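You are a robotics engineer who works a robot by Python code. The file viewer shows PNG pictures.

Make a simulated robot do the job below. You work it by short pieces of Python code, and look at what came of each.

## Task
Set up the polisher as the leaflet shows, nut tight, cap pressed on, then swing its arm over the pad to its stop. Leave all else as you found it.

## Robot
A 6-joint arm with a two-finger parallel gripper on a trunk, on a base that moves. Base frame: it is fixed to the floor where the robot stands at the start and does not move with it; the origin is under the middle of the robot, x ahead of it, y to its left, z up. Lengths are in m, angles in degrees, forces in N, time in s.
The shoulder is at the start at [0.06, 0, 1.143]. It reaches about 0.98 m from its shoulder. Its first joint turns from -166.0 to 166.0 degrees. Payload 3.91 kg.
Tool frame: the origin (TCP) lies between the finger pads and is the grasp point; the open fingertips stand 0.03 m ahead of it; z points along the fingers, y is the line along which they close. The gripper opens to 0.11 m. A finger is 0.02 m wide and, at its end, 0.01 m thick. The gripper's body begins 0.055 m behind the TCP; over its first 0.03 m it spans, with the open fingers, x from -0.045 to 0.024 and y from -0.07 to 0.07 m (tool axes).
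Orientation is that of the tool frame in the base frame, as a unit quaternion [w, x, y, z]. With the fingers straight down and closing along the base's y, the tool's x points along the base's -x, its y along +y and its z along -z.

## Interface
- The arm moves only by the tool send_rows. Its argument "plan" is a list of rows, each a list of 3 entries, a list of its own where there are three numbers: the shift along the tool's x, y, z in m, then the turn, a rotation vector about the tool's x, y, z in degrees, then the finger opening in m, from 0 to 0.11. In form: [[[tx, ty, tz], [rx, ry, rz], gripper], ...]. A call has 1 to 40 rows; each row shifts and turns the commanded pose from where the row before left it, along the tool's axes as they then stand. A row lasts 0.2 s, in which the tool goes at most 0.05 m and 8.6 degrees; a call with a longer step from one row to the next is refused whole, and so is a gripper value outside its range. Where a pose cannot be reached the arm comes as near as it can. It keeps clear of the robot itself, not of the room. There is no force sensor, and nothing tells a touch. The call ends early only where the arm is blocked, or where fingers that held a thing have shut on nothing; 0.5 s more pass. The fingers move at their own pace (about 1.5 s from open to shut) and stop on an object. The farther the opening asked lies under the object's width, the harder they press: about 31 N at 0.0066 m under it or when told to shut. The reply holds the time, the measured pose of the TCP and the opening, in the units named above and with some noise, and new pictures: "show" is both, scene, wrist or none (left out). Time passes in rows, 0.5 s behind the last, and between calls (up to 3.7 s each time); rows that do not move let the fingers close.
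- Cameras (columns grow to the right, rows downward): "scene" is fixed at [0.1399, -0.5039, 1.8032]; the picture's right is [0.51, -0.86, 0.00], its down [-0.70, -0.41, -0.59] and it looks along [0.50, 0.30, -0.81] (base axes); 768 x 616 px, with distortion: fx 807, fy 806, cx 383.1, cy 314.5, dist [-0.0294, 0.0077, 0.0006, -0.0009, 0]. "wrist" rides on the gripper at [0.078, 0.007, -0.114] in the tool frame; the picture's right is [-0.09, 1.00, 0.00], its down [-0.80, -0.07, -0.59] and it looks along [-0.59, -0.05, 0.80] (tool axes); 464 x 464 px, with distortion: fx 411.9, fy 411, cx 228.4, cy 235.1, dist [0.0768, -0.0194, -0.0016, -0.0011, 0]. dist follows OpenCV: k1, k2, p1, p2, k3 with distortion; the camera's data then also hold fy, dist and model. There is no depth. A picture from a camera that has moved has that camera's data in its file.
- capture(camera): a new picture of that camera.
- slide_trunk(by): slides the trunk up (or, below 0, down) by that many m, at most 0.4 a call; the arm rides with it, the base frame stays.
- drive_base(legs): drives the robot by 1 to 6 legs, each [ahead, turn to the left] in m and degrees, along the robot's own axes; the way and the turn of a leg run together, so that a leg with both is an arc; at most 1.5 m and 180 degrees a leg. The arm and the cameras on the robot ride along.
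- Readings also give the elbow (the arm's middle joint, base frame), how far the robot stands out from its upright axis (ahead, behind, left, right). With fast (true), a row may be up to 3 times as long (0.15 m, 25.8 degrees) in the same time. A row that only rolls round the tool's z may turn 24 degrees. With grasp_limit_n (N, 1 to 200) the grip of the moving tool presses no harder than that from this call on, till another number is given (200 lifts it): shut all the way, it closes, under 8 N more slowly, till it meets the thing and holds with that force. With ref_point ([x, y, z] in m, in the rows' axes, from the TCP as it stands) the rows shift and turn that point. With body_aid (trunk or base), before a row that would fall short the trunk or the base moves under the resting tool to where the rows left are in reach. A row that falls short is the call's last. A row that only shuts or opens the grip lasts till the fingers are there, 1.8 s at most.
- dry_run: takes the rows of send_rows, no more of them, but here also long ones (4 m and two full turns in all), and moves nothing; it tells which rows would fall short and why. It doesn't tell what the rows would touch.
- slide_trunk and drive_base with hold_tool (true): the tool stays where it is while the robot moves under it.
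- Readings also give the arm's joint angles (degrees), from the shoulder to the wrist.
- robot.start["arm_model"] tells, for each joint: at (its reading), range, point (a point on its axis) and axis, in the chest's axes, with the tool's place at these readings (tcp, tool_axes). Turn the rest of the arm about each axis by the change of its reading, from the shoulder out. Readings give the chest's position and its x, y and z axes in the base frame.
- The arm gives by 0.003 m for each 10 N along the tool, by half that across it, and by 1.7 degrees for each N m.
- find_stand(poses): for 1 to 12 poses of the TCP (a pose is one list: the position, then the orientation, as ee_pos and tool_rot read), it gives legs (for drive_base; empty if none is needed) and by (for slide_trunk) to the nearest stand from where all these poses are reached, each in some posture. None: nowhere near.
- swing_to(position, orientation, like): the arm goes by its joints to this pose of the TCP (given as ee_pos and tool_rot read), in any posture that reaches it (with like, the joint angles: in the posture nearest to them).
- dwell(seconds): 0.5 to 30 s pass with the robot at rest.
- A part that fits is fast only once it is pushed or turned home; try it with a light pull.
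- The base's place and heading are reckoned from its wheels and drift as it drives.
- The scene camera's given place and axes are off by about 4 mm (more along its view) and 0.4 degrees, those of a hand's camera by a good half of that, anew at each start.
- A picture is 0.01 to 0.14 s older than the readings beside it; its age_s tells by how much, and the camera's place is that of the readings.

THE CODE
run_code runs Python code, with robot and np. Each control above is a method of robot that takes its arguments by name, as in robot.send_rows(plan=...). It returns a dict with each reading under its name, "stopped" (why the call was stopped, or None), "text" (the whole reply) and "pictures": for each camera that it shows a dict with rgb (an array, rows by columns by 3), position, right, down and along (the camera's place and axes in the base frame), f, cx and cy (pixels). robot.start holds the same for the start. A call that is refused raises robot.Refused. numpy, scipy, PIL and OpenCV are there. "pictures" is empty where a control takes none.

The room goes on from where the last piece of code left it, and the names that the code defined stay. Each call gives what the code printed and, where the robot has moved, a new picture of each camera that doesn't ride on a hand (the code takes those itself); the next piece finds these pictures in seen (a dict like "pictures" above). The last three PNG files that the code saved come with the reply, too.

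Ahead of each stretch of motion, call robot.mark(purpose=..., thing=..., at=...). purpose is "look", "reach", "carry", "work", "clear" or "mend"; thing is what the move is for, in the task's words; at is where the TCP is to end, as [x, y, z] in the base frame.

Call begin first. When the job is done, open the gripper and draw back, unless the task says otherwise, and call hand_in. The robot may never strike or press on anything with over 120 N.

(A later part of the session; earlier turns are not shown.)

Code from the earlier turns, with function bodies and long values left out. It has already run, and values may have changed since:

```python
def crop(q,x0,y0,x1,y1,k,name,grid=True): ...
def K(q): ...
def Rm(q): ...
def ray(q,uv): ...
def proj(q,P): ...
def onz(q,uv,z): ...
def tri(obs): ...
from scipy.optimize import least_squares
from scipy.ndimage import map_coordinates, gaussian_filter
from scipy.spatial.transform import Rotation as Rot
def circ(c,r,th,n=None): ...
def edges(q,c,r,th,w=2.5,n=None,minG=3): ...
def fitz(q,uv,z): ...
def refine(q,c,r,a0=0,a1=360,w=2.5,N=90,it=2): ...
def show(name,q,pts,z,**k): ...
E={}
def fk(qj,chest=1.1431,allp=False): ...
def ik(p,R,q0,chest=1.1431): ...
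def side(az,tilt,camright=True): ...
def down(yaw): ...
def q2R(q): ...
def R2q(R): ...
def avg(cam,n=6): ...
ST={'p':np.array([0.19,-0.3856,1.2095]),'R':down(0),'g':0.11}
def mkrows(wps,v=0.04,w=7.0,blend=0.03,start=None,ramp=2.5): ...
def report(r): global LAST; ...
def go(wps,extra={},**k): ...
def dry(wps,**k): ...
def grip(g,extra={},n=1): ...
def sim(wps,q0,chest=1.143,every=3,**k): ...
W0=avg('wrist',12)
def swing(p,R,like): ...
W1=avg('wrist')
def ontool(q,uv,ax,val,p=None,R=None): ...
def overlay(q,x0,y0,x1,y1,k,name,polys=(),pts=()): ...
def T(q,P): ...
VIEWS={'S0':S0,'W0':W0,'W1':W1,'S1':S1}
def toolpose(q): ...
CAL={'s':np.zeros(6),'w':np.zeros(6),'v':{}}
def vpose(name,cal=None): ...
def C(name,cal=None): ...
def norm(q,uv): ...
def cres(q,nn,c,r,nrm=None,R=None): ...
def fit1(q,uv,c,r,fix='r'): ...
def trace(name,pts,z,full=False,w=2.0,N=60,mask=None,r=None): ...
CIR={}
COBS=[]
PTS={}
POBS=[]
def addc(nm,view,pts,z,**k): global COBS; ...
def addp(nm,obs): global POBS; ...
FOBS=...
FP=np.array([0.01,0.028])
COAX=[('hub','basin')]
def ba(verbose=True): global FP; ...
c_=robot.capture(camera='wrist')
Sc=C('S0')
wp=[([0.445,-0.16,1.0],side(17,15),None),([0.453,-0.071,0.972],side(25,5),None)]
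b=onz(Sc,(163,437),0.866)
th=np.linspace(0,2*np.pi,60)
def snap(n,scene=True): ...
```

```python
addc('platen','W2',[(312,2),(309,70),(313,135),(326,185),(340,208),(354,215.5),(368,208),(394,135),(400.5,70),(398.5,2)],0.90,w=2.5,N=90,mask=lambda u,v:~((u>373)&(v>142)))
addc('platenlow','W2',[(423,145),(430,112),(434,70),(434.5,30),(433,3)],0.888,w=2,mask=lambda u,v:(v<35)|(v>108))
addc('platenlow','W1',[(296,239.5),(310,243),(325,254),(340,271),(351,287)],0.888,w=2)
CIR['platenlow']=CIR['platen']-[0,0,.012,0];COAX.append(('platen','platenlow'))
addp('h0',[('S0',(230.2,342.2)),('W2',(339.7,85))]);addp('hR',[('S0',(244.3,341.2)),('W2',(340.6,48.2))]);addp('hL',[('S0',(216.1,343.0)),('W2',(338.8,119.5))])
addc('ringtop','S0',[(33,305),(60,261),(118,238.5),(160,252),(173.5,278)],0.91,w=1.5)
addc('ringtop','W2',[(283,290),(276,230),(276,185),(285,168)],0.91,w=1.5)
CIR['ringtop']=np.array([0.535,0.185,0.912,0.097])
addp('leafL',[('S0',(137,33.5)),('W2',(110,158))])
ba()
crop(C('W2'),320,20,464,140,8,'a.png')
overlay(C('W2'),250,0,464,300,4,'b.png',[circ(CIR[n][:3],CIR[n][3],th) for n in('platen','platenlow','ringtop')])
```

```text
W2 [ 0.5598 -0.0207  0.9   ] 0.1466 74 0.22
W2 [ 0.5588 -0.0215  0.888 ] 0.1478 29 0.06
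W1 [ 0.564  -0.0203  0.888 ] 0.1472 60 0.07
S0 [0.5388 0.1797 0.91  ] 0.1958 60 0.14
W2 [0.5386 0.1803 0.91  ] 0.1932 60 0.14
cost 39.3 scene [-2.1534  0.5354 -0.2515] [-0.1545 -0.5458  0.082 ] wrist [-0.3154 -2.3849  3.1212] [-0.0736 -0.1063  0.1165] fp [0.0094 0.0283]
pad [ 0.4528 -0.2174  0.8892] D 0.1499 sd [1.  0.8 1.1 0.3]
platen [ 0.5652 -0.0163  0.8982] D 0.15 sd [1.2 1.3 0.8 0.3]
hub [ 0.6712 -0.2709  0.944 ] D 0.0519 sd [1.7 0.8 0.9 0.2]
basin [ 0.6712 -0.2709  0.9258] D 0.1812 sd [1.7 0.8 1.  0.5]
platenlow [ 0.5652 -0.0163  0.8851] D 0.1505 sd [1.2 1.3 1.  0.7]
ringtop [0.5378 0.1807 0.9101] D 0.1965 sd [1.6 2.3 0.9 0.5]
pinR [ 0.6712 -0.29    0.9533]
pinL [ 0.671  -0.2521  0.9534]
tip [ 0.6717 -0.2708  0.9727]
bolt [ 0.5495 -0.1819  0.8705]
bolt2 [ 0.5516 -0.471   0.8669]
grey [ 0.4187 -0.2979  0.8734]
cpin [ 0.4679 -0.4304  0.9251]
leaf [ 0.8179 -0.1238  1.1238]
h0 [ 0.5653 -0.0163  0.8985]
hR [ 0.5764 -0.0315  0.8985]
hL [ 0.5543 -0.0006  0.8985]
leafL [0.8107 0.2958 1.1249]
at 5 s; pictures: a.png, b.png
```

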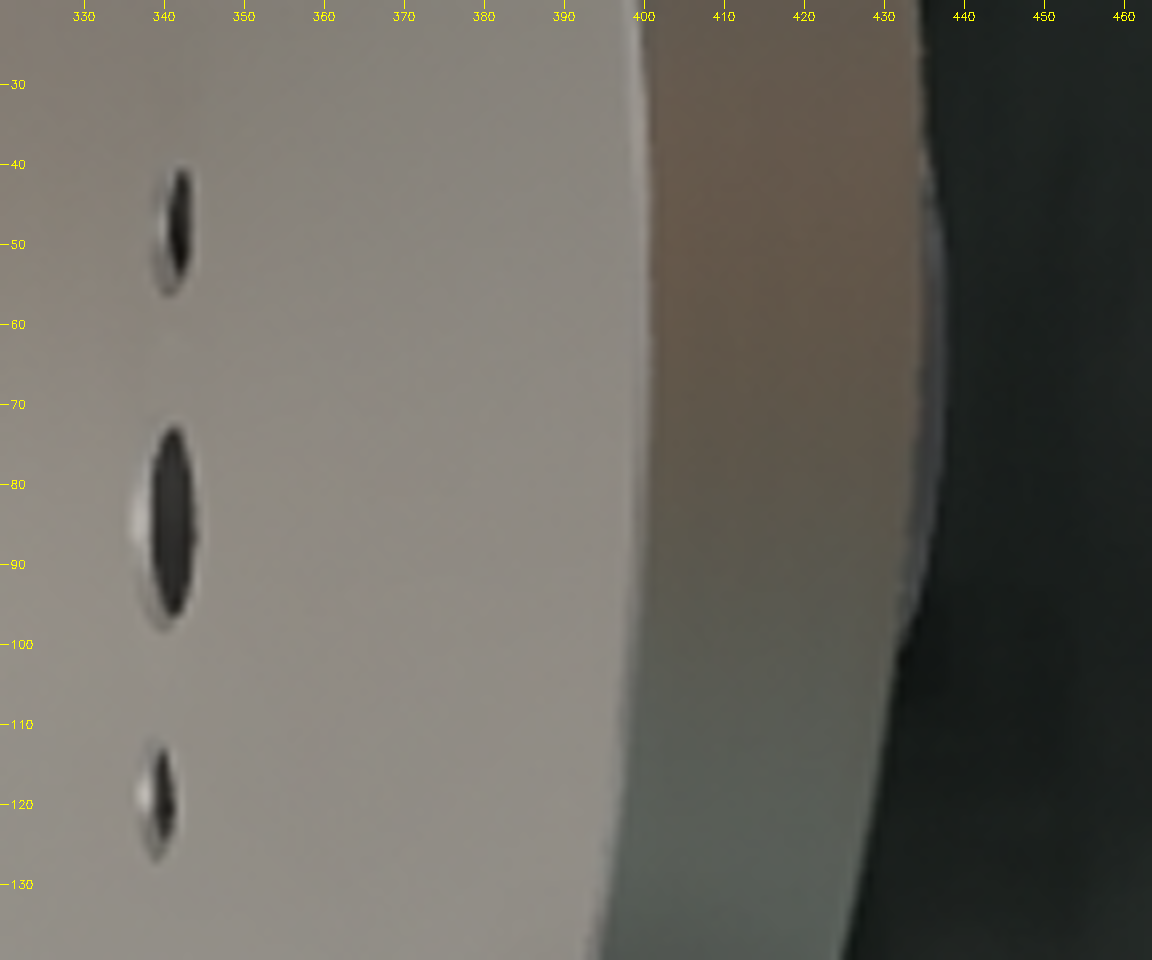

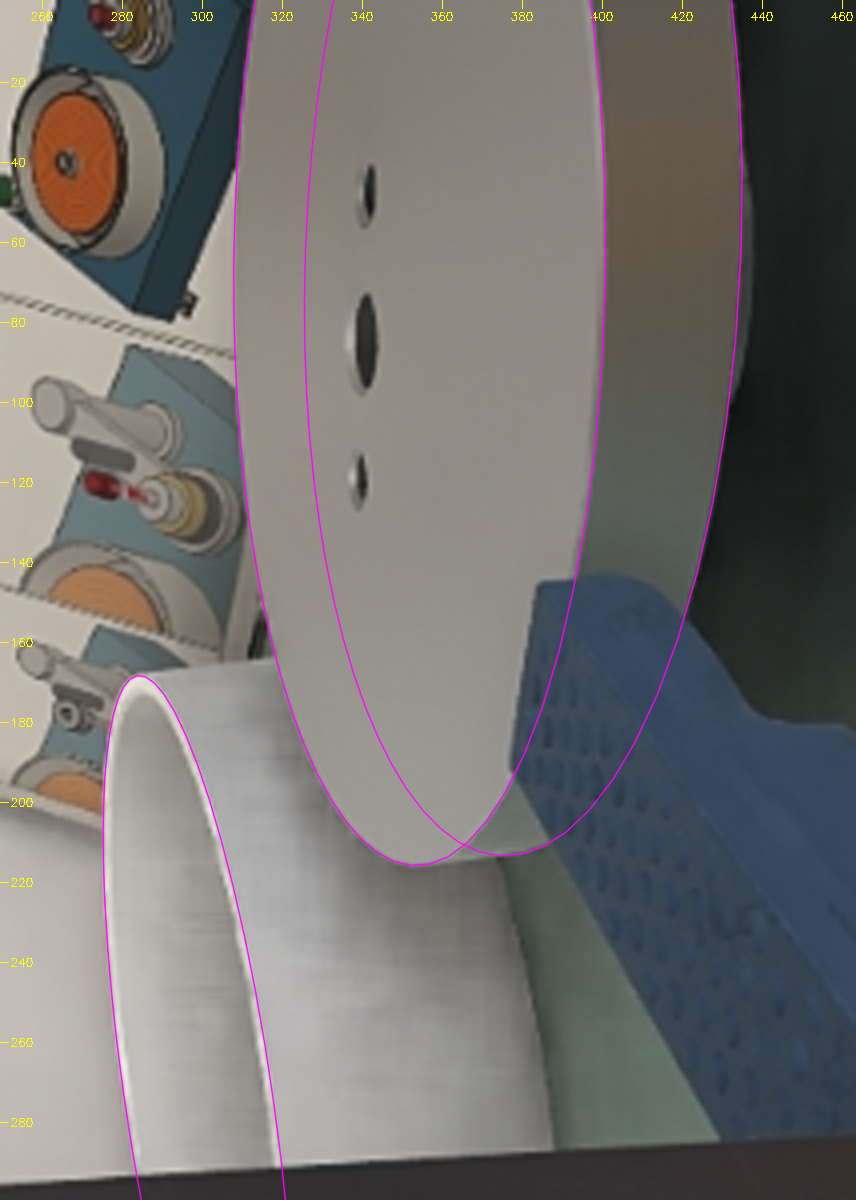

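```python
import inspect
addc('ringlow','S0',[(50,349),(70,364),(100,369.5),(135,361),(165,340),(180,315)],0.865,w=1.5)
addc('ringlow','W2',[(375,218),(381,242),(385,264),(387.5,284)],0.865,w=2)
CIR['ringlow']=CIR['ringtop']-[0,0,.047,0];COAX.append(('ringtop','ringlow'))
SAMEZ=[('bolt','bolt2'),('leaf','leafL'),('pinL','pinR')]
addc('yellow','S0',[(224,440),(246,420.5),(264.8,438),(243,457)],0.877,full=True,w=1.2,mask=lambda u,v:~((u>253)&(v>442)))
addc('yellow','W1',[(387,286),(385.3,275),(388,265),(398,260.3)],0.877,w=1.5)
def ba(verbose=True):
    global FP
    vs=sorted({o[1] for o in COBS+POBS+FOBS if o[1][0]=='W'});cn=list(CIR);pn=list(PTS)
    x0=np.r_[CAL['s'],CAL['w'],FP,np.concatenate([CAL['v'].get(v,np.zeros(6)) for v in vs]),np.concatenate([CIR[c] for c in cn]),np.concatenate([PTS[p] for p in pn])]
    def un(x):
        cal={'s':x[:6],'w':x[6:12],'v':{v:x[14+6*i:20+6*i] for i,v in enumerate(vs)}};k=14+6*len(vs)
        ci={c:x[k+4*i:k+4*i+4] for i,c in enumerate(cn)};k+=4*len(cn)
        return cal,x[12:14],ci,{p:x[k+3*i:k+3*i+3] for i,p in enumerate(pn)}
    used={o[1] for o in COBS+POBS}|{o[0] for o in FOBS};FN=[norm(VIEWS[o[0]],o[3])[0] for o in FOBS]
    def f(x):
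        cal,fp,ci,pt=un(x);Q={v:C(v,cal) for v in used};RR={v:np.array([q['right'],q['down'],q['along']]) for v,q in Q.items()}
        r=[cal['s'][:3]/.004,cal['s'][3:]/np.radians(.35),cal['w'][:3]/.002,cal['w'][3:]/np.radians(.22),(fp-[.01,.029])/[.0005,.0015]]
        for v in vs: r+=[cal['v'][v][:3]/.0005,cal['v'][v][3:]/np.radians(.1)]
        for nm,v,nn,_ in COBS: r.append(cres(Q[v],nn,ci[nm][:3],ci[nm][3],R=RR[v])/(0.35*np.sqrt(len(nn)/6)))
        for nm,v,nn,_ in POBS:
            d=RR[v]@(pt[nm]-Q[v]['position']);r.append((d[:2]/d[2]-nn[:2])*Q[v]['f']/.6)
        for (v,tv,sg,uv,gap),nn in zip(FOBS,FN):
            p,R=vpose(tv,cal);d=RR[v]@(p+R@[sg[0]*fp[0],sg[1]*gap/2,fp[1]]-Q[v]['position']);r.append((d[:2]/d[2]-nn[:2])*Q[v]['f']/(1.5 if v[0]=='W' else .8))
        for a,b in COAX: r.append((ci[a][:2]-ci[b][:2])/.0002)
        for a,b in SAMER: r.append([(ci[a][3]-ci[b][3])/.0002])
        for a,b in SAMEZ: r.append([(pt[a][2]-pt[b][2])/.0003])
        return np.concatenate(r)
    s=least_squares(f,x0,x_scale=.001,loss='soft_l1',f_scale=2,max_nfev=15);cal,FP,ci,pt=un(s.x);CAL.update(cal);CIR.update(ci);PTS.update(pt)
    sd=un(np.sqrt(np.diag(np.linalg.pinv(s.jac.T@s.jac))))
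    print('cost',round(s.cost,1),'scene',cal['s'][:3]*1e3,np.degrees(cal['s'][3:]),'wrist',cal['w'][:3]*1e3,np.degrees(cal['w'][3:]),'fp',FP)
    for c in cn:
        if verbose is True or c in verbose: print(c,ci[c][:3],'D',round(2*ci[c][3],4),'sd',(sd[2][c]*1e3).round(1))
    for p in pn:
        if verbose is True or p in verbose: print(p,pt[p])
SAMER=[('ringtop','ringlow'),('platen','platenlow')]
ba()
zt=CIR['ringlow'][2]
for uv in [(437.7,63),(436.8,48),(435,90)]: print('stand r',np.linalg.norm(onz(C('W2'),uv,zt)[:2]-CIR['platen'][:2]))
for uv in [(340,337.5),(113,226)]: print(onz(C('S0'),uv,zt))
for uv in [(0,385),(210,513),(367,609)]: print('edge',onz(C('S0'),uv,zt))
for uv in [(137,186),(378,168)]: print('edgeW',onz(C('W0'),uv,zt))
q=C('W2')
for uv in [(384,146),(400,143),(410,146),(418,154),(430,171),(440,180),(455,180),(463,183)]: print(uv,ontool(q,uv,0,0.0095))
for uv in [(84,171.5),(66,171),(57,177),(45,195),(35,210),(15,215),(0,234)]: print(uv,ontool(q,uv,0,0.0095))
```

```text
S0 [0.5359 0.1778 0.865 ] 0.1946 60 0.12
W2 [0.5323 0.1662 0.865 ] 0.1856 60 0.17
S0 [ 0.4649 -0.1108  0.877 ] 0.0518 52 0.19
W1 [ 0.4644 -0.1122  0.877 ] 0.0517 58 0.1
cost 40.2 scene [-2.0867  1.4812 -1.8904] [-0.172  -0.533   0.0255] wrist [-0.3142 -2.3364  2.551 ] [-0.0499 -0.0572  0.097 ] fp [0.0094 0.028 ]
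pad [ 0.4522 -0.2178  0.8895] D 0.1496 sd [1.1 0.8 1.2 0.3]
platen [ 0.5644 -0.0172  0.8985] D 0.1496 sd [1.3 1.4 0.9 0.3]
hub [ 0.6698 -0.2714  0.9446] D 0.0518 sd [1.8 0.9 1.  0.2]
basin [ 0.6698 -0.2714  0.9265] D 0.1807 sd [1.8 0.9 1.1 0.5]
platenlow [ 0.5644 -0.0172  0.8853] D 0.1496 sd [1.3 1.4 1.  0.4]
ringtop [0.5375 0.1795 0.9103] D 0.1957 sd [1.5 2.2 1.1 0.4]
ringlow [0.5375 0.1795 0.8614] D 0.1956 sd [1.5 2.2 1.2 0.4]
yellow [ 0.4651 -0.1106  0.8754] D 0.0518 sd [1.1 1.2 1.3 0.2]
pinR [ 0.6697 -0.2904  0.9539]
pinL [ 0.6697 -0.2525  0.9539]
tip [ 0.6703 -0.2713  0.9732]
bolt [ 0.5492 -0.1819  0.8702]
bolt2 [ 0.5491 -0.4708  0.8701]
grey [ 0.418  -0.2982  0.8742]
cpin [ 0.4666 -0.4303  0.9266]
leaf [ 0.8158 -0.1248  1.1242]
h0 [ 0.5646 -0.0171  0.8988]
hR [ 0.5756 -0.0323  0.8988]
hL [ 0.5536 -0.0015  0.8988]
leafL [0.81   0.2939 1.1242]
stand r 0.03275586027042273
stand r 0.03268285635731211
stand r 0.03262098980053771
[ 0.6685 -0.1252  0.8614]
[0.665  0.2951 0.8614]
edge [0.3646 0.2289 0.8614]
edge [ 0.3661 -0.129   0.8614]
edge [ 0.3659 -0.354   0.8614]
edgeW [ 0.3651 -0.5175  0.8614]
edgeW [ 0.3674 -0.2169  0.8614]
(384, 146) [0.0095 0.0551 0.0275]
(400, 143) [0.0095 0.061  0.0287]
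(410, 146) [0.0095 0.0634 0.0256]
(418, 154) [0.0095 0.0637 0.0191]
(430, 171) [0.0095 0.0631 0.0069]
(440, 180) [0.0095 0.0637 0.001 ]
(455, 180) [0.0095 0.0677 0.0002]
(463, 183) [ 0.0095  0.0691 -0.0019]
(84, 171.5) [ 0.0095 -0.0547  0.027 ]
(66, 171) [ 0.0095 -0.0619  0.0285]
(57, 177) [ 0.0095 -0.0638  0.0242]
(45, 195) [ 0.0095 -0.0637  0.0114]
(35, 210) [ 0.0095 -0.0636  0.002 ]
(15, 215) [ 0.0095 -0.0691 -0.0002]
(0, 234) [ 0.0095 -0.0693 -0.0104]
at 5 s; pictures: none, as the robot has not moved
```

```python
OFF=np.array([0.0004,0.0016,0.0])
def uvec(az): return np.array([np.cos(np.radians(az)),np.sin(np.radians(az)),0])
pc=CIR['platen'][:3]-OFF
def atz(p,z): return np.array([p[0],p[1],z])
Rg=side(25,13);pg=atz(pc-0.065*uvec(25),0.9150);pp=atz(pc-0.108*uvec(25),0.9165)
wp=[(pp,Rg,0.067)]
sim(wp+[(pg,None,None)],LAST['joint angles'],v=0.008);dry(wp+[(pg,None,None)],v=0.008)
```

```text
0 [ 0.453 -0.071  0.971] [  37.   53.    0.  145.  -62.  -94. -106.] 0.0
3 [ 0.458 -0.069  0.952] [  36.   55.    0.  144.  -60.  -92. -107.] 0.0
6 [ 0.464 -0.065  0.931] [  34.   57.    0.  143.  -57.  -89. -107.] 0.0
9 [ 0.479 -0.058  0.917] [  31.   58.    0.  141.  -54.  -88. -105.] 0.0
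12 [ 0.5   -0.049  0.915] [  27.   57.    0.  139.  -50.  -87. -103.] 0.0
14 [ 0.505 -0.046  0.915] [  26.   57.    0.  138.  -50.  -87. -102.] 0.0
15 rows
every row is in reach
at 5 s; pictures: scene
```

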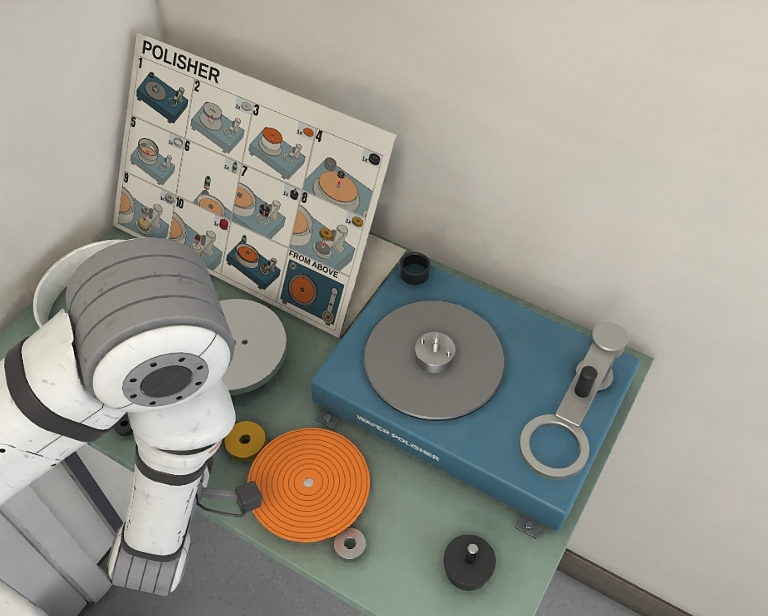

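```python
go(wp,v=0.008)
snap(3,False)
overlay(C('W3'),0,0,464,320,3,'a.png',[circ(CIR[n][:3],CIR[n][3],th) for n in('platen','platenlow','ringtop','ringlow')]+[circ(atz(CIR['platen'],zt),0.0327,th)])
```

```text
t 7.7 stop None ee [0.4667, -0.0642, 0.9166] err mm [0.6 0.2 0.1] deg [ 0.22 -0.13  0.09] gap 0.0672 q [33.4, 58.0, 0.0, 141.7, -56.3, -88.0, -106.6] chest 1.1431
cam-tool minus cmd mm [0.4 2.4 0.6] [ 0.39 -0.21  0.08]
at 8 s; pictures: scene, a.png
```

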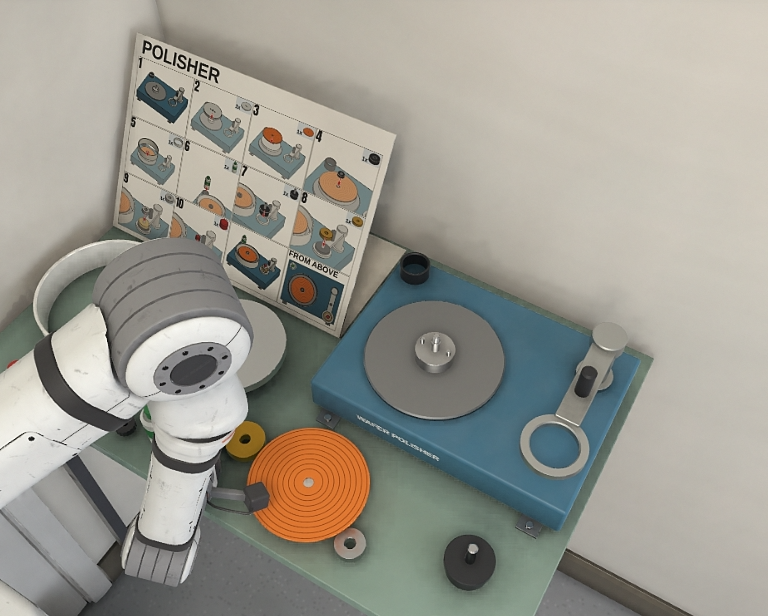

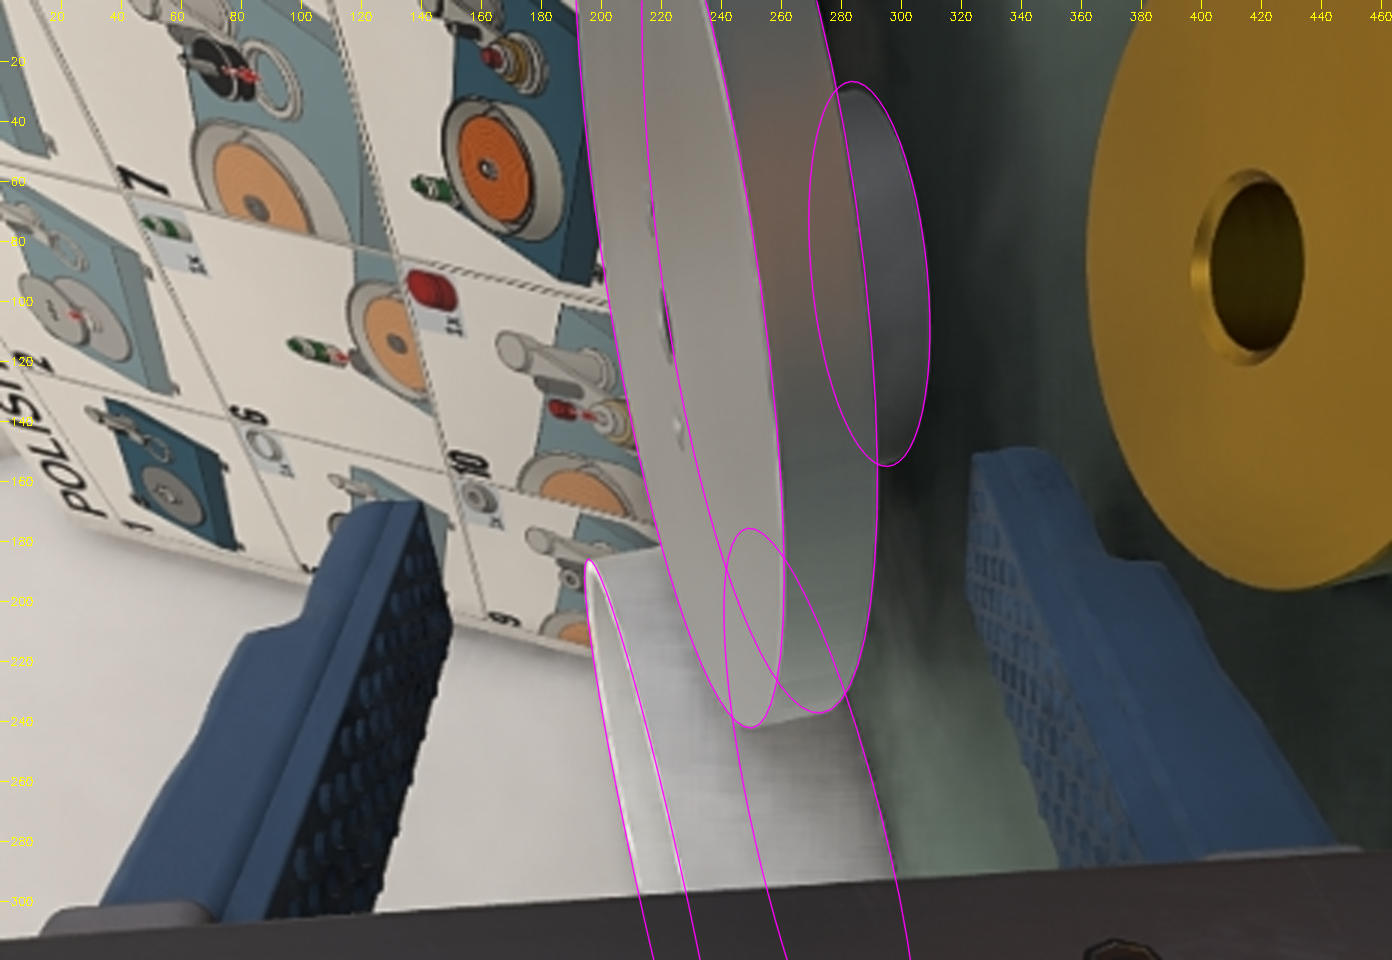

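```python
go([(pg,None,None)],v=0.012)
grip(0.0)
snap(4,False)
overlay(C('W4'),0,0,464,320,3,'a.png',[circ(atz(CIR['platen'],zt),0.0327,th),circ(atz(CIR['platen'],0.8853),0.0327,th)])
```

```text
t 9.2 stop None ee [0.5048, -0.0475, 0.915] err mm [-0.3 -1.3  0. ] deg [ 0.22 -0.13  0.09] gap 0.0672 q [26.4, 57.3, 0.0, 138.1, -49.8, -87.0, -101.9] chest 1.1431
t 10.4 stop None ee [0.5071, -0.0468, 0.9143] err mm [ 2.  -0.6 -0.7] deg [-0.09  0.45  0.05] gap 0.0139 q [26.3, 57.0, 0.0, 138.2, -49.5, -86.2, -101.8] chest 1.1431
cam-tool minus cmd mm [ 2.1 -0.2  0.2] [-0.08  0.42 -0.04]
at 10 s; pictures: scene, a.png
```

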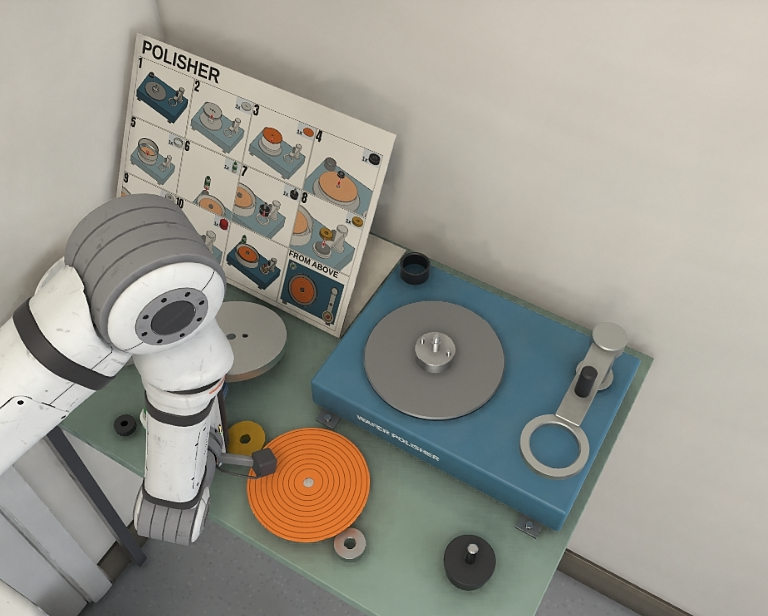

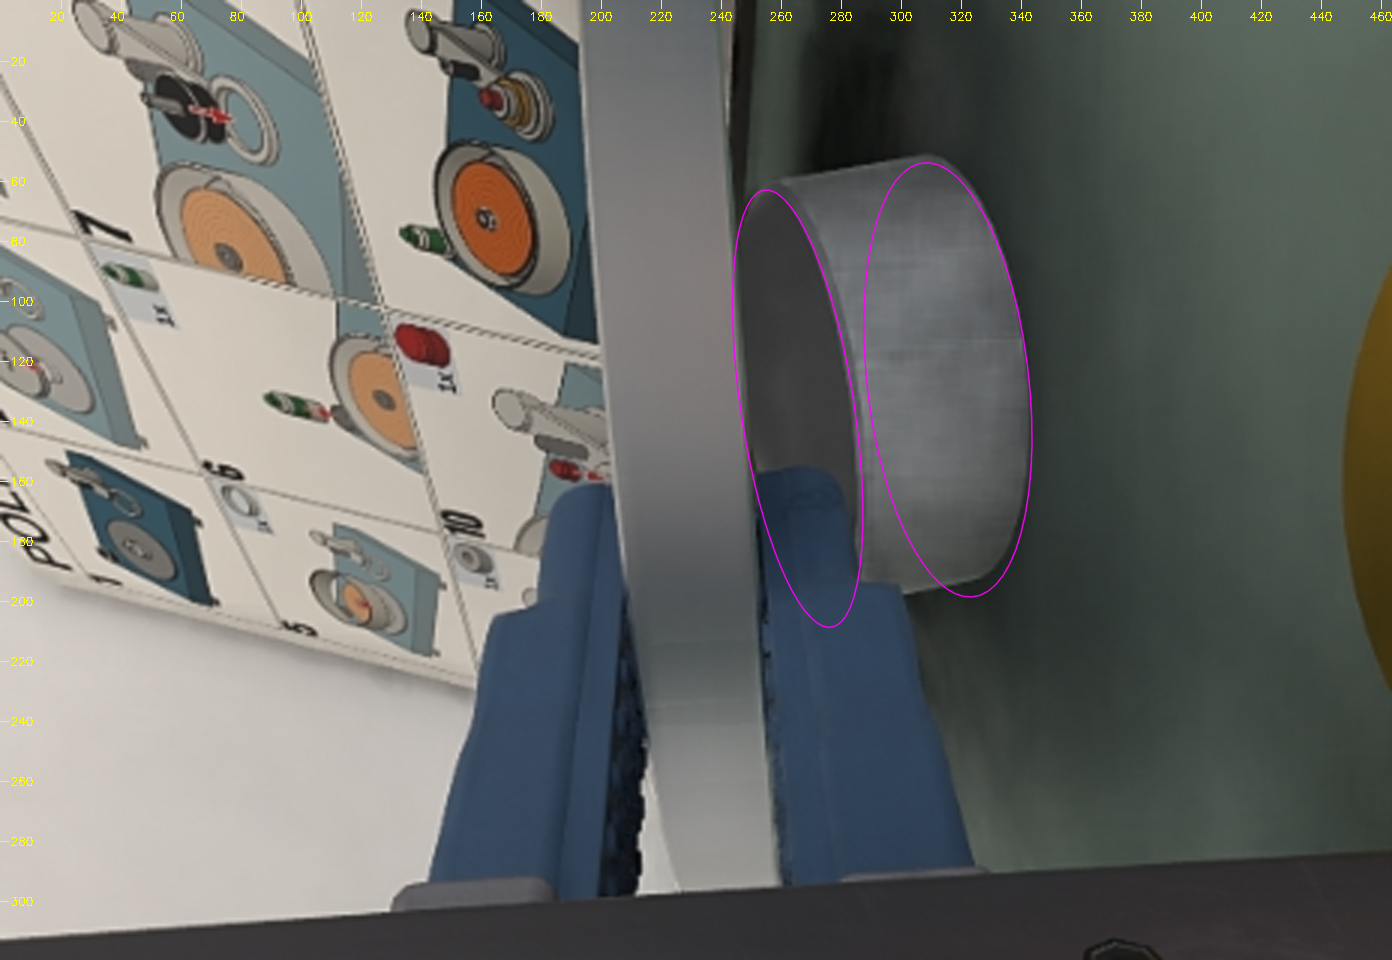

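```python
hub=CIR['hub'][:3]-OFF
azp=-10.5
ph=atz(hub-0.072*uvec(azp),0.998)
robot.mark(purpose='carry',thing='platen',at=[float(ph[0]),float(ph[1]),0.951])
wp=[(atz(pg,1.005),side(25,3),None),(atz(ph,1.005)+[-0.02,0.06,0],side(-3,-1),None),(ph,side(azp,-1),None)]
dry(wp,v=0.025,w=4)
go(wp,v=0.025,w=4)
snap(5)
overlay(C('W5'),0,0,464,320,3,'a.png',[circ(CIR[n][:3],CIR[n][3],th) for n in('hub','basin')])
crop(C('S5'),340,240,540,440,6,'b.png')
```

```text
16 rows
every row is in reach
t 14.8 stop None ee [0.5991, -0.259, 0.9991] err mm [0.5 0.9 1.1] deg [ 0.19 -0.17  0.06] gap 0.0139 q [33.4, 51.7, 0.0, 123.9, -22.9, -87.0, -88.1] chest 1.1436
cam-tool minus cmd mm [1.9 1.4 0.6] [ 0.27 -0.17 -0.1 ]
at 15 s; pictures: scene, a.png, b.png
```

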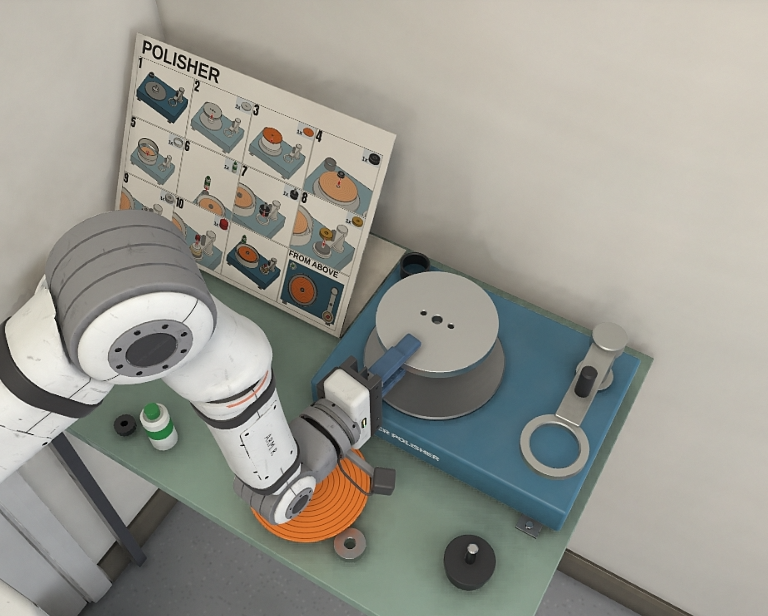

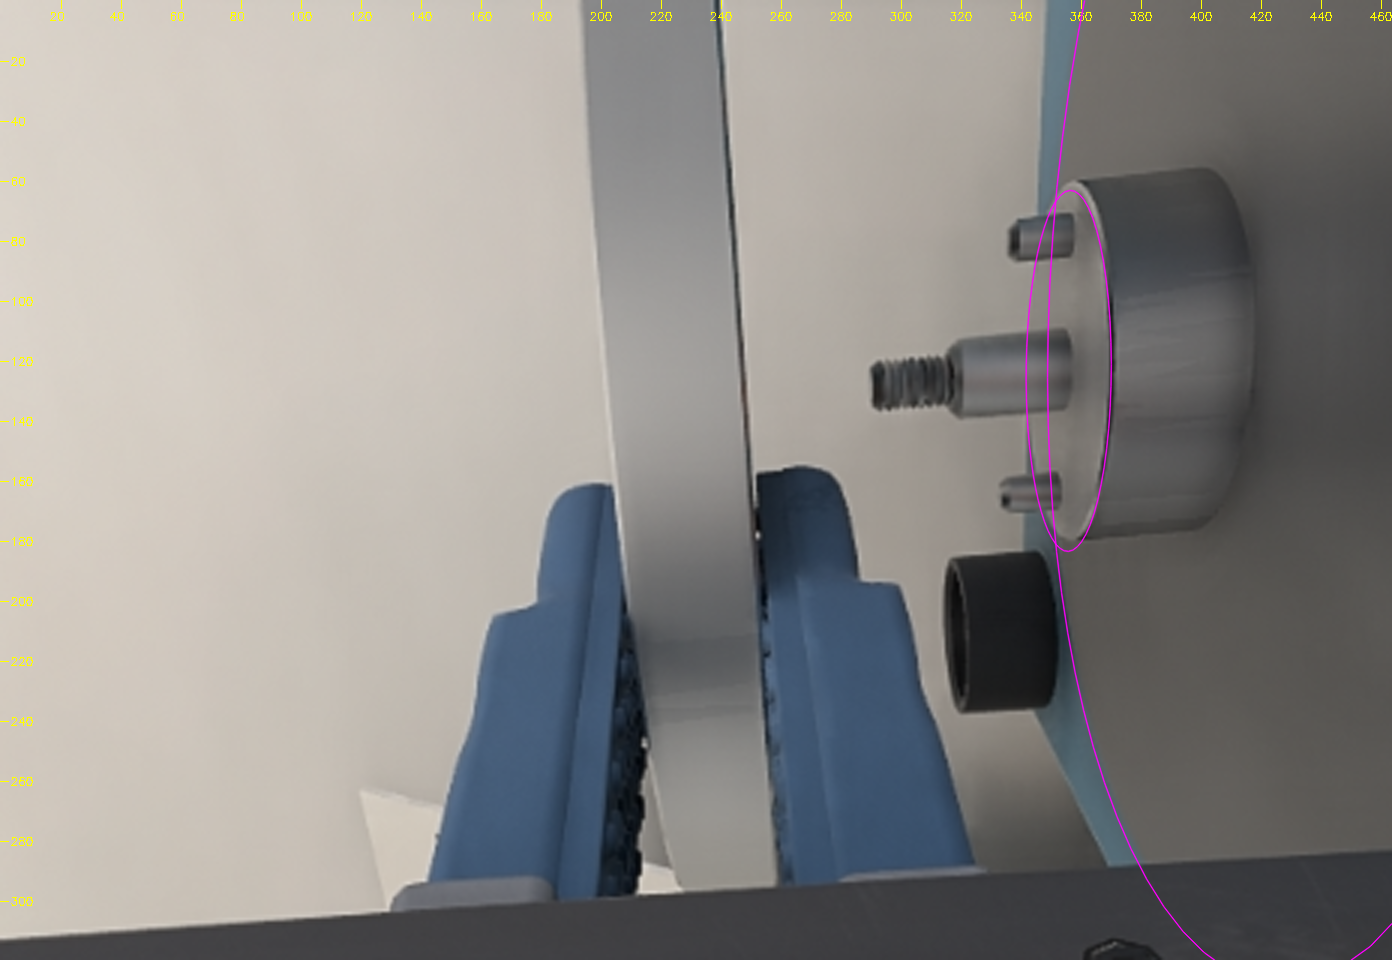

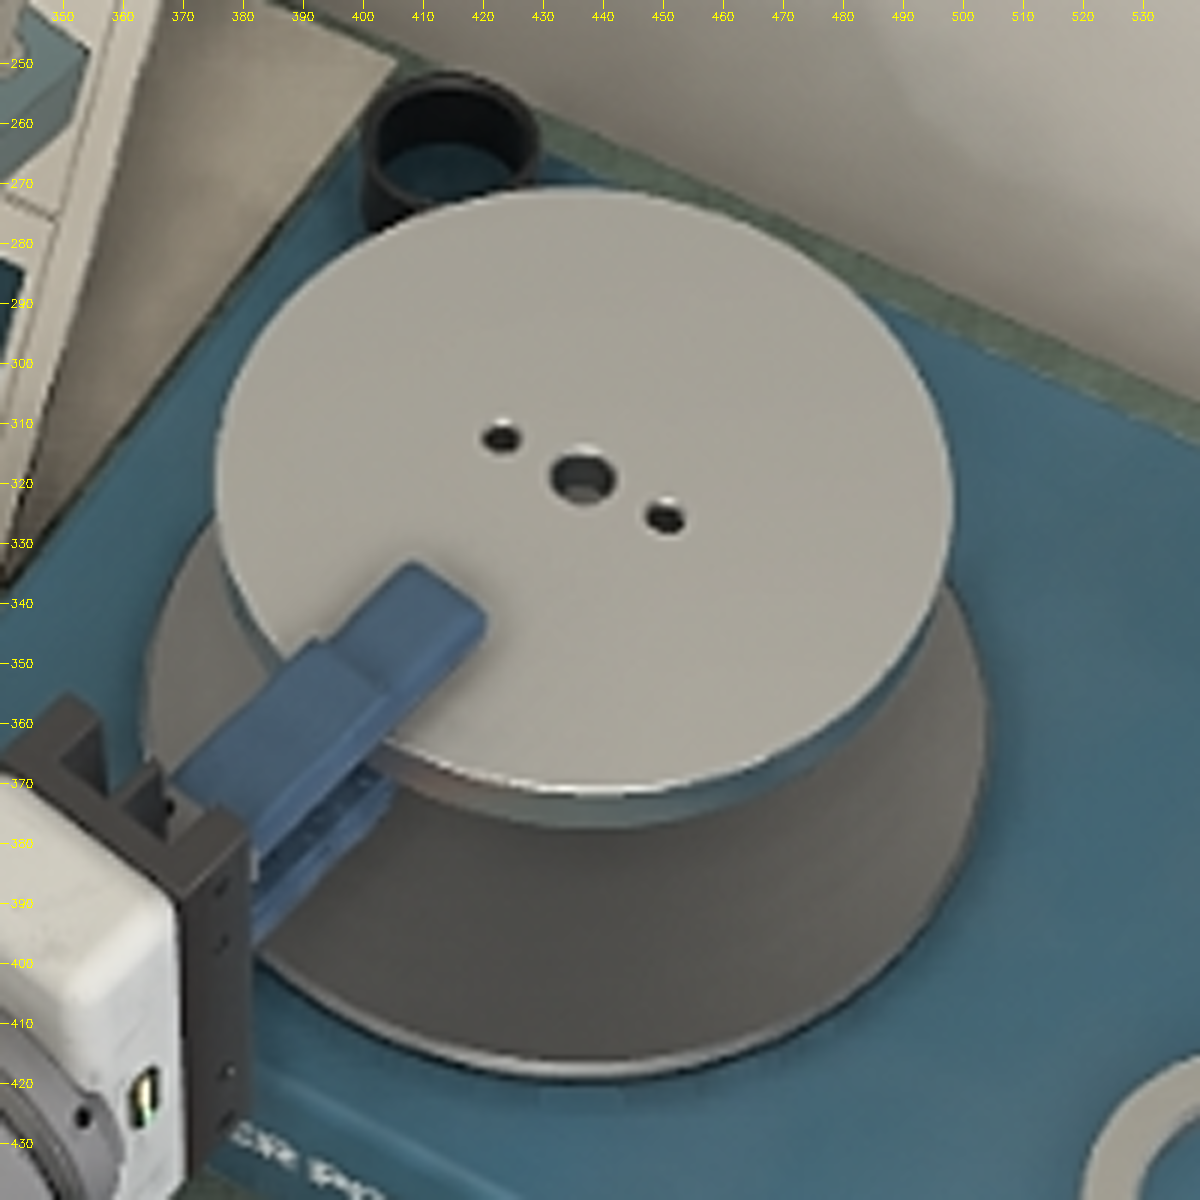

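```python
def addc2(nm,view,c,r,a0,a1,w=2,N=50,mask=None,shift=None):
    """edges near a predicted circle (optionally shifted in the picture)"""
    global COBS
    q=dict(C(view))
    if shift is not None: q['cx']=q['cx']+shift[0];q['cy']=q['cy']+shift[1]
    e=edges(q,np.array(c),r,np.radians(np.linspace(a0,a1,N)),w)
    if mask is not None: e=e[mask(e[:,0],e[:,1])]
    CIR.setdefault(nm,np.r_[c,r]);COBS=[o for o in COBS if o[:2]!=(nm,view)]+[(nm,view,norm(VIEWS[view],e),e)];return e
e1=addc2('hub','W5',CIR['hub'][:3],CIR['hub'][3],0,360,shift=(0.7,-3),w=1.5,N=70,mask=lambda u,v:(u>352)|((v>90)&(v<106))|((v>142)&(v<155)))
addp('pinR',[('W5',(336,79.6))]);addp('pinL',[('W5',(333.2,164.4))]);addp('tip',[('W5',(290,128))])
addp('leaf',[('W5',(119.3,263))])
addc('holder','S0',[(399.7,263),(404,255),(414.5,251.4),(425,255),(429.5,263)],0.942,w=1.2)
addc('holder','W5',[(317,186),(314.8,195),(314.5,210),(315.7,226),(318.5,236)],0.942,w=1.2)
CIR['holder']=np.array([0.782,-0.181,0.942,0.0205])
addc2('platen','W3',CIR['platen'][:3],CIR['platen'][3],0,360,N=80);addc2('platenlow','W3',CIR['platenlow'][:3],CIR['platenlow'][3],150,270)
addc2('yellow','W3',CIR['yellow'][:3],CIR['yellow'][3],-40,170,w=8)
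ba()
overlay(C('W5'),280,40,430,250,6,'a.png',[circ(CIR[n][:3],CIR[n][3],th) for n in('hub','basin','holder')],e1)
print(CAL['v'])
```

```text
S0 [ 0.7817 -0.1781  0.942 ] 0.0429 51 0.25
W5 [ 0.7808 -0.1821  0.942 ] 0.0412 60 0.09
cost 66.6 scene [-2.9473  0.8497  0.8979] [-0.1397 -0.4961 -0.0952] wrist [ 0.0512 -2.3099  1.9019] [-0.0544 -0.0589  0.1174] fp [0.0095 0.0278]
pad [ 0.4527 -0.2174  0.8885] D 0.1502 sd [0.9 0.6 0.9 0.3]
platen [ 0.5653 -0.0166  0.8981] D 0.1501 sd [1.  1.  0.6 0.3]
hub [ 0.6707 -0.2718  0.9441] D 0.0518 sd [1.3 0.7 0.6 0.2]
basin [ 0.6708 -0.2718  0.926 ] D 0.1813 sd [1.4 0.7 0.7 0.4]
platenlow [ 0.5653 -0.0166  0.8849] D 0.1502 sd [1.  1.  0.6 0.3]
ringtop [0.539  0.1812 0.9099] D 0.1963 sd [1.1 1.7 0.7 0.4]
ringlow [0.5389 0.1812 0.8606] D 0.1963 sd [1.1 1.7 0.8 0.4]
yellow [ 0.4662 -0.1091  0.8735] D 0.0519 sd [0.8 0.8 0.8 0.2]
holder [ 0.7828 -0.1788  0.9414] D 0.0439 sd [1.8 1.  0.7 0.5]
pinR [ 0.6713 -0.2908  0.9528]
pinL [ 0.6714 -0.2527  0.9528]
tip [ 0.6711 -0.2719  0.973 ]
bolt [ 0.5499 -0.1817  0.8692]
bolt2 [ 0.5493 -0.4716  0.8692]
grey [ 0.4179 -0.2982  0.8739]
cpin [ 0.4665 -0.4308  0.9263]
leaf [ 0.8171 -0.1255  1.1248]
h0 [ 0.5657 -0.0165  0.8984]
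hR [ 0.5767 -0.0319  0.8984]
hL [ 0.5548 -0.0007  0.8984]
leafL [0.8125 0.2951 1.1248]
{'W0': array([ 0.    , -0.0003, -0.0001, -0.0018,  0.0005, -0.0009]), 'W1': array([-0.0005, -0.    , -0.0003, -0.0006,  0.0021,  0.0019]), 'W2': array([ 0.0007,  0.0003,  0.0004,  0.0005,  0.0013, -0.0025]), 'W3': array([ 0.0002, -0.0007, -0.0001, -0.0005,  0.0003,  0.0003]), 'W5': array([-0.0003,  0.0007,  0.    ,  0.0002, -0.0006,  0.0014])}
at 15 s; pictures: a.png
```

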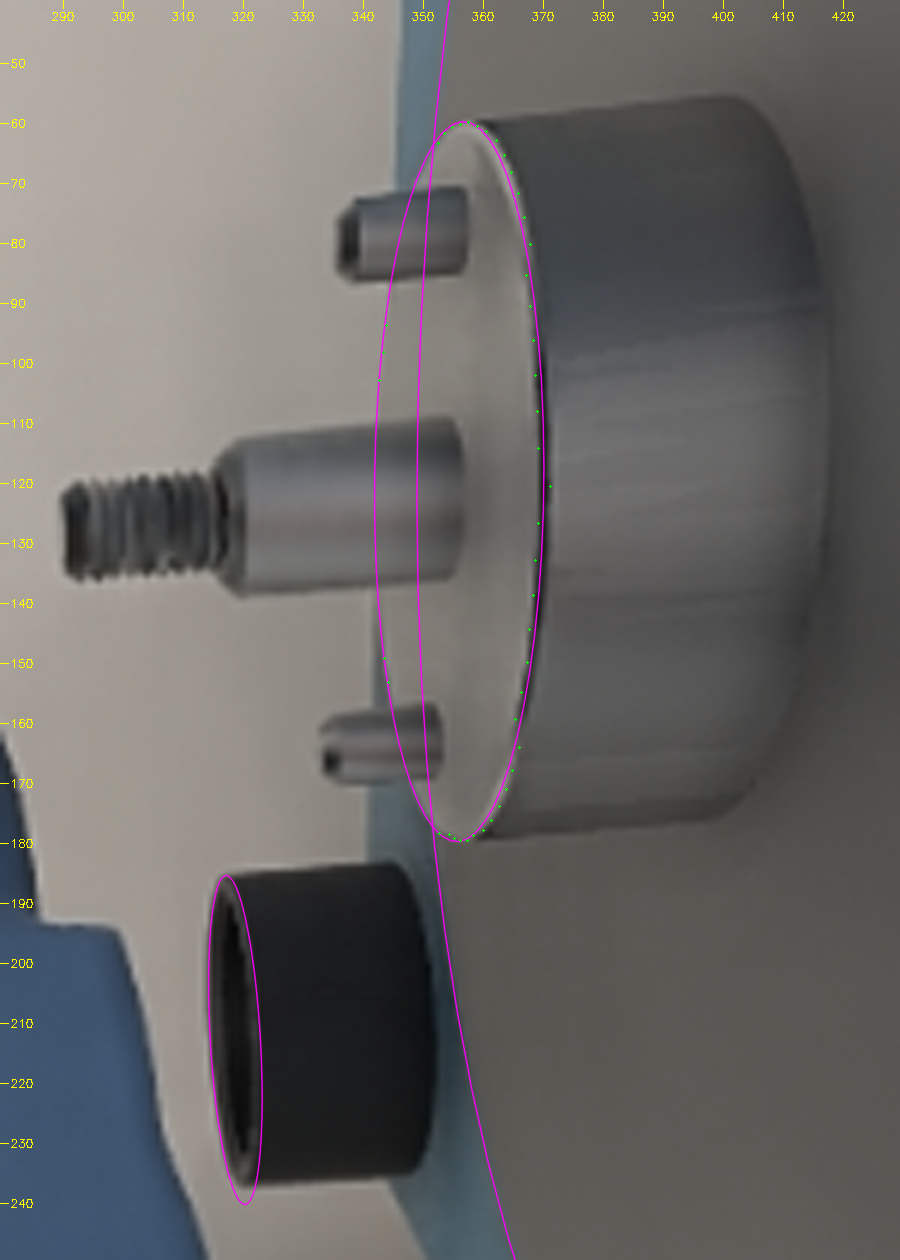

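```python
def fitdisc(obs,c,n,R,T_):
    """obs: (camera, edge px, depth below the top face)"""
    NN=[norm(q,e) for q,e,_ in obs]
    def f(x):
        nv=np.array([x[3],x[4],1.]);nv/=np.linalg.norm(nv)
        return np.concatenate([cres(q,nn,x[:3]-d*x[5]*nv,R,nv) for (q,e,d),nn in zip(obs,NN)]+[[(x[5]-T_)/0.001]])
    s=least_squares(f,np.r_[c,n[0]/n[2],n[1]/n[2],T_],x_scale=.001,loss='soft_l1',f_scale=.4);print('res',np.std(s.fun));return s.x
pT,RT=vpose('W5');qS=C('S5');qW=C('W5')
c0=pT+RT@[0,-0.0068,0.072];n0=-RT[:,1]
eS=edges(qS,c0,0.075,np.radians(np.linspace(-170,150,120)),3,n0)
# wrist: top and bottom edges by row scan
im=qW['rgb'].astype(float)
def rowedge(im,v,u0,u1):
    g=np.linalg.norm(gaussian_filter(im[v-1:v+2].mean(0),(0.8,0),order=(1,0)),axis=1);i=u0+np.argmax(g[u0:u1]);return i+0.5*(g[i-1]-g[i+1])/(g[i-1]-2*g[i]+g[i+1])
top=np.array([(rowedge(im,v,185,210),v) for v in range(5,155,8)])
def cylhit(q,uv,c,r):
    d=ray(q,uv);o=q['position'];a=d[:2]@d[:2];b=(o[:2]-c[:2])@d[:2];cc=(o[:2]-c[:2])@(o[:2]-c[:2])-r*r;return o+d*(-b-np.sqrt(b*b-a*cc))/a
Ptop=np.array([cylhit(qW,uv,c0,0.075) for uv in top]);print(((Ptop-pT)@RT)[::3])
bot=np.array([(rowedge(im,v,232,256),v) for v in range(5,155,8)]);print(((np.array([cylhit(qW,uv,c0,0.075) for uv in bot])-pT)@RT)[::3])
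yt=((Ptop-pT)@RT)[:,1].mean()
Pt=np.array([ontool(qS,uv,1,yt,pT,RT) for uv in eS])[:,[0,2]]
f=least_squares(lambda x:np.linalg.norm(Pt-x[:2],axis=1)-x[2],[0,.072,.075],loss='soft_l1',f_scale=.0003);print('in hand x,z,r',f.x,np.std(f.fun))
ch=np.array([f.x[0],yt,f.x[1]]);print('world',pT+RT@ch,'hub',CIR['hub'])
def blob(q,uv,r=5):
    x0,y0=int(uv[0]-r),int(uv[1]-r);g=q['rgb'][y0:y0+2*r+2,x0:x0+2*r+2].astype(float).mean(2);wg=np.clip(np.median(np.r_[g[0],g[-1],g[:,0],g[:,-1]])-g-15,0,None);Y,X=np.mgrid[:g.shape[0],:g.shape[1]];return np.array([x0+(wg*X).sum()/wg.sum(),y0+(wg*Y).sum()/wg.sum()])
hs=[pT+RT@ontool(qS,blob(qS,uv),1,yt,pT,RT) for uv in[(423,312.5),(450.3,325.7)]];print(hs,np.degrees(np.arctan2(*(hs[1]-hs[0])[[1,0]])))
print('pins',np.degrees(np.arctan2(*(PTS['pinR']-PTS['pinL'])[[1,0]])),'pose-cmd',pT-ST['p'],np.degrees(Rot.from_matrix(RT@ST['R'].T).as_rotvec()))
```

```text
[[ 0.0597 -0.0067  0.0266]
 [ 0.0546 -0.0067  0.0206]
 [ 0.0494 -0.0068  0.0156]
 [ 0.0441 -0.0067  0.0113]
 [ 0.0385 -0.0067  0.0076]
 [ 0.0326 -0.0067  0.0044]
 [ 0.0263 -0.0067  0.0017]]
[[0.0588 0.0068 0.025 ]
 [0.0537 0.0068 0.0193]
 [0.0485 0.0068 0.0144]
 [0.0432 0.0068 0.0103]
 [0.0376 0.0068 0.0068]
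 [0.0317 0.0067 0.0037]
 [0.0254 0.0068 0.0011]]
in hand x,z,r [-0.0005  0.0717  0.0751] 0.00015678004176115966
world [ 0.6706 -0.2703  1.0068] hub [ 0.6707 -0.2718  0.9441  0.0259]
[array([ 0.6706, -0.2515,  1.0068]), array([ 0.67  , -0.2895,  1.0068])] -90.95548114282732
pins -90.08336229921099 pose-cmd [0.0015 0.0021 0.0007] [ 0.2814 -0.2045 -0.0194]
at 15 s; pictures: none, as the robot has not moved
```

```python
off5=pT-ST['p'];azp=-9.6;Rp=side(azp,0.1)
pl=atz(CIR['hub'][:3]-Rp@ch-off5,0.9508)
go([(atz(pl,0.984),Rp,None),(pl,None,None)],v=0.006,w=1,blend=0.003)
snap(6)
overlay(C('W6'),0,0,464,320,3,'a.png',[circ(CIR[n][:3],CIR[n][3],th) for n in('hub','basin')])
crop(C('S6'),340,260,540,440,6,'b.png')
```

```text
t 17.4 stop None ee [0.5983, -0.262, 0.9498] err mm [-0.1  0.5 -1. ] deg [ 0.21 -0.12  0.08] gap 0.0139 q [34.2, 58.4, 0.0, 120.5, -24.8, -89.1, -89.4] chest 1.1436
cam-tool minus cmd mm [0.4 1.7 0.3] [ 0.2  -0.39  0.19]
at 17 s; pictures: scene, a.png, b.png
```

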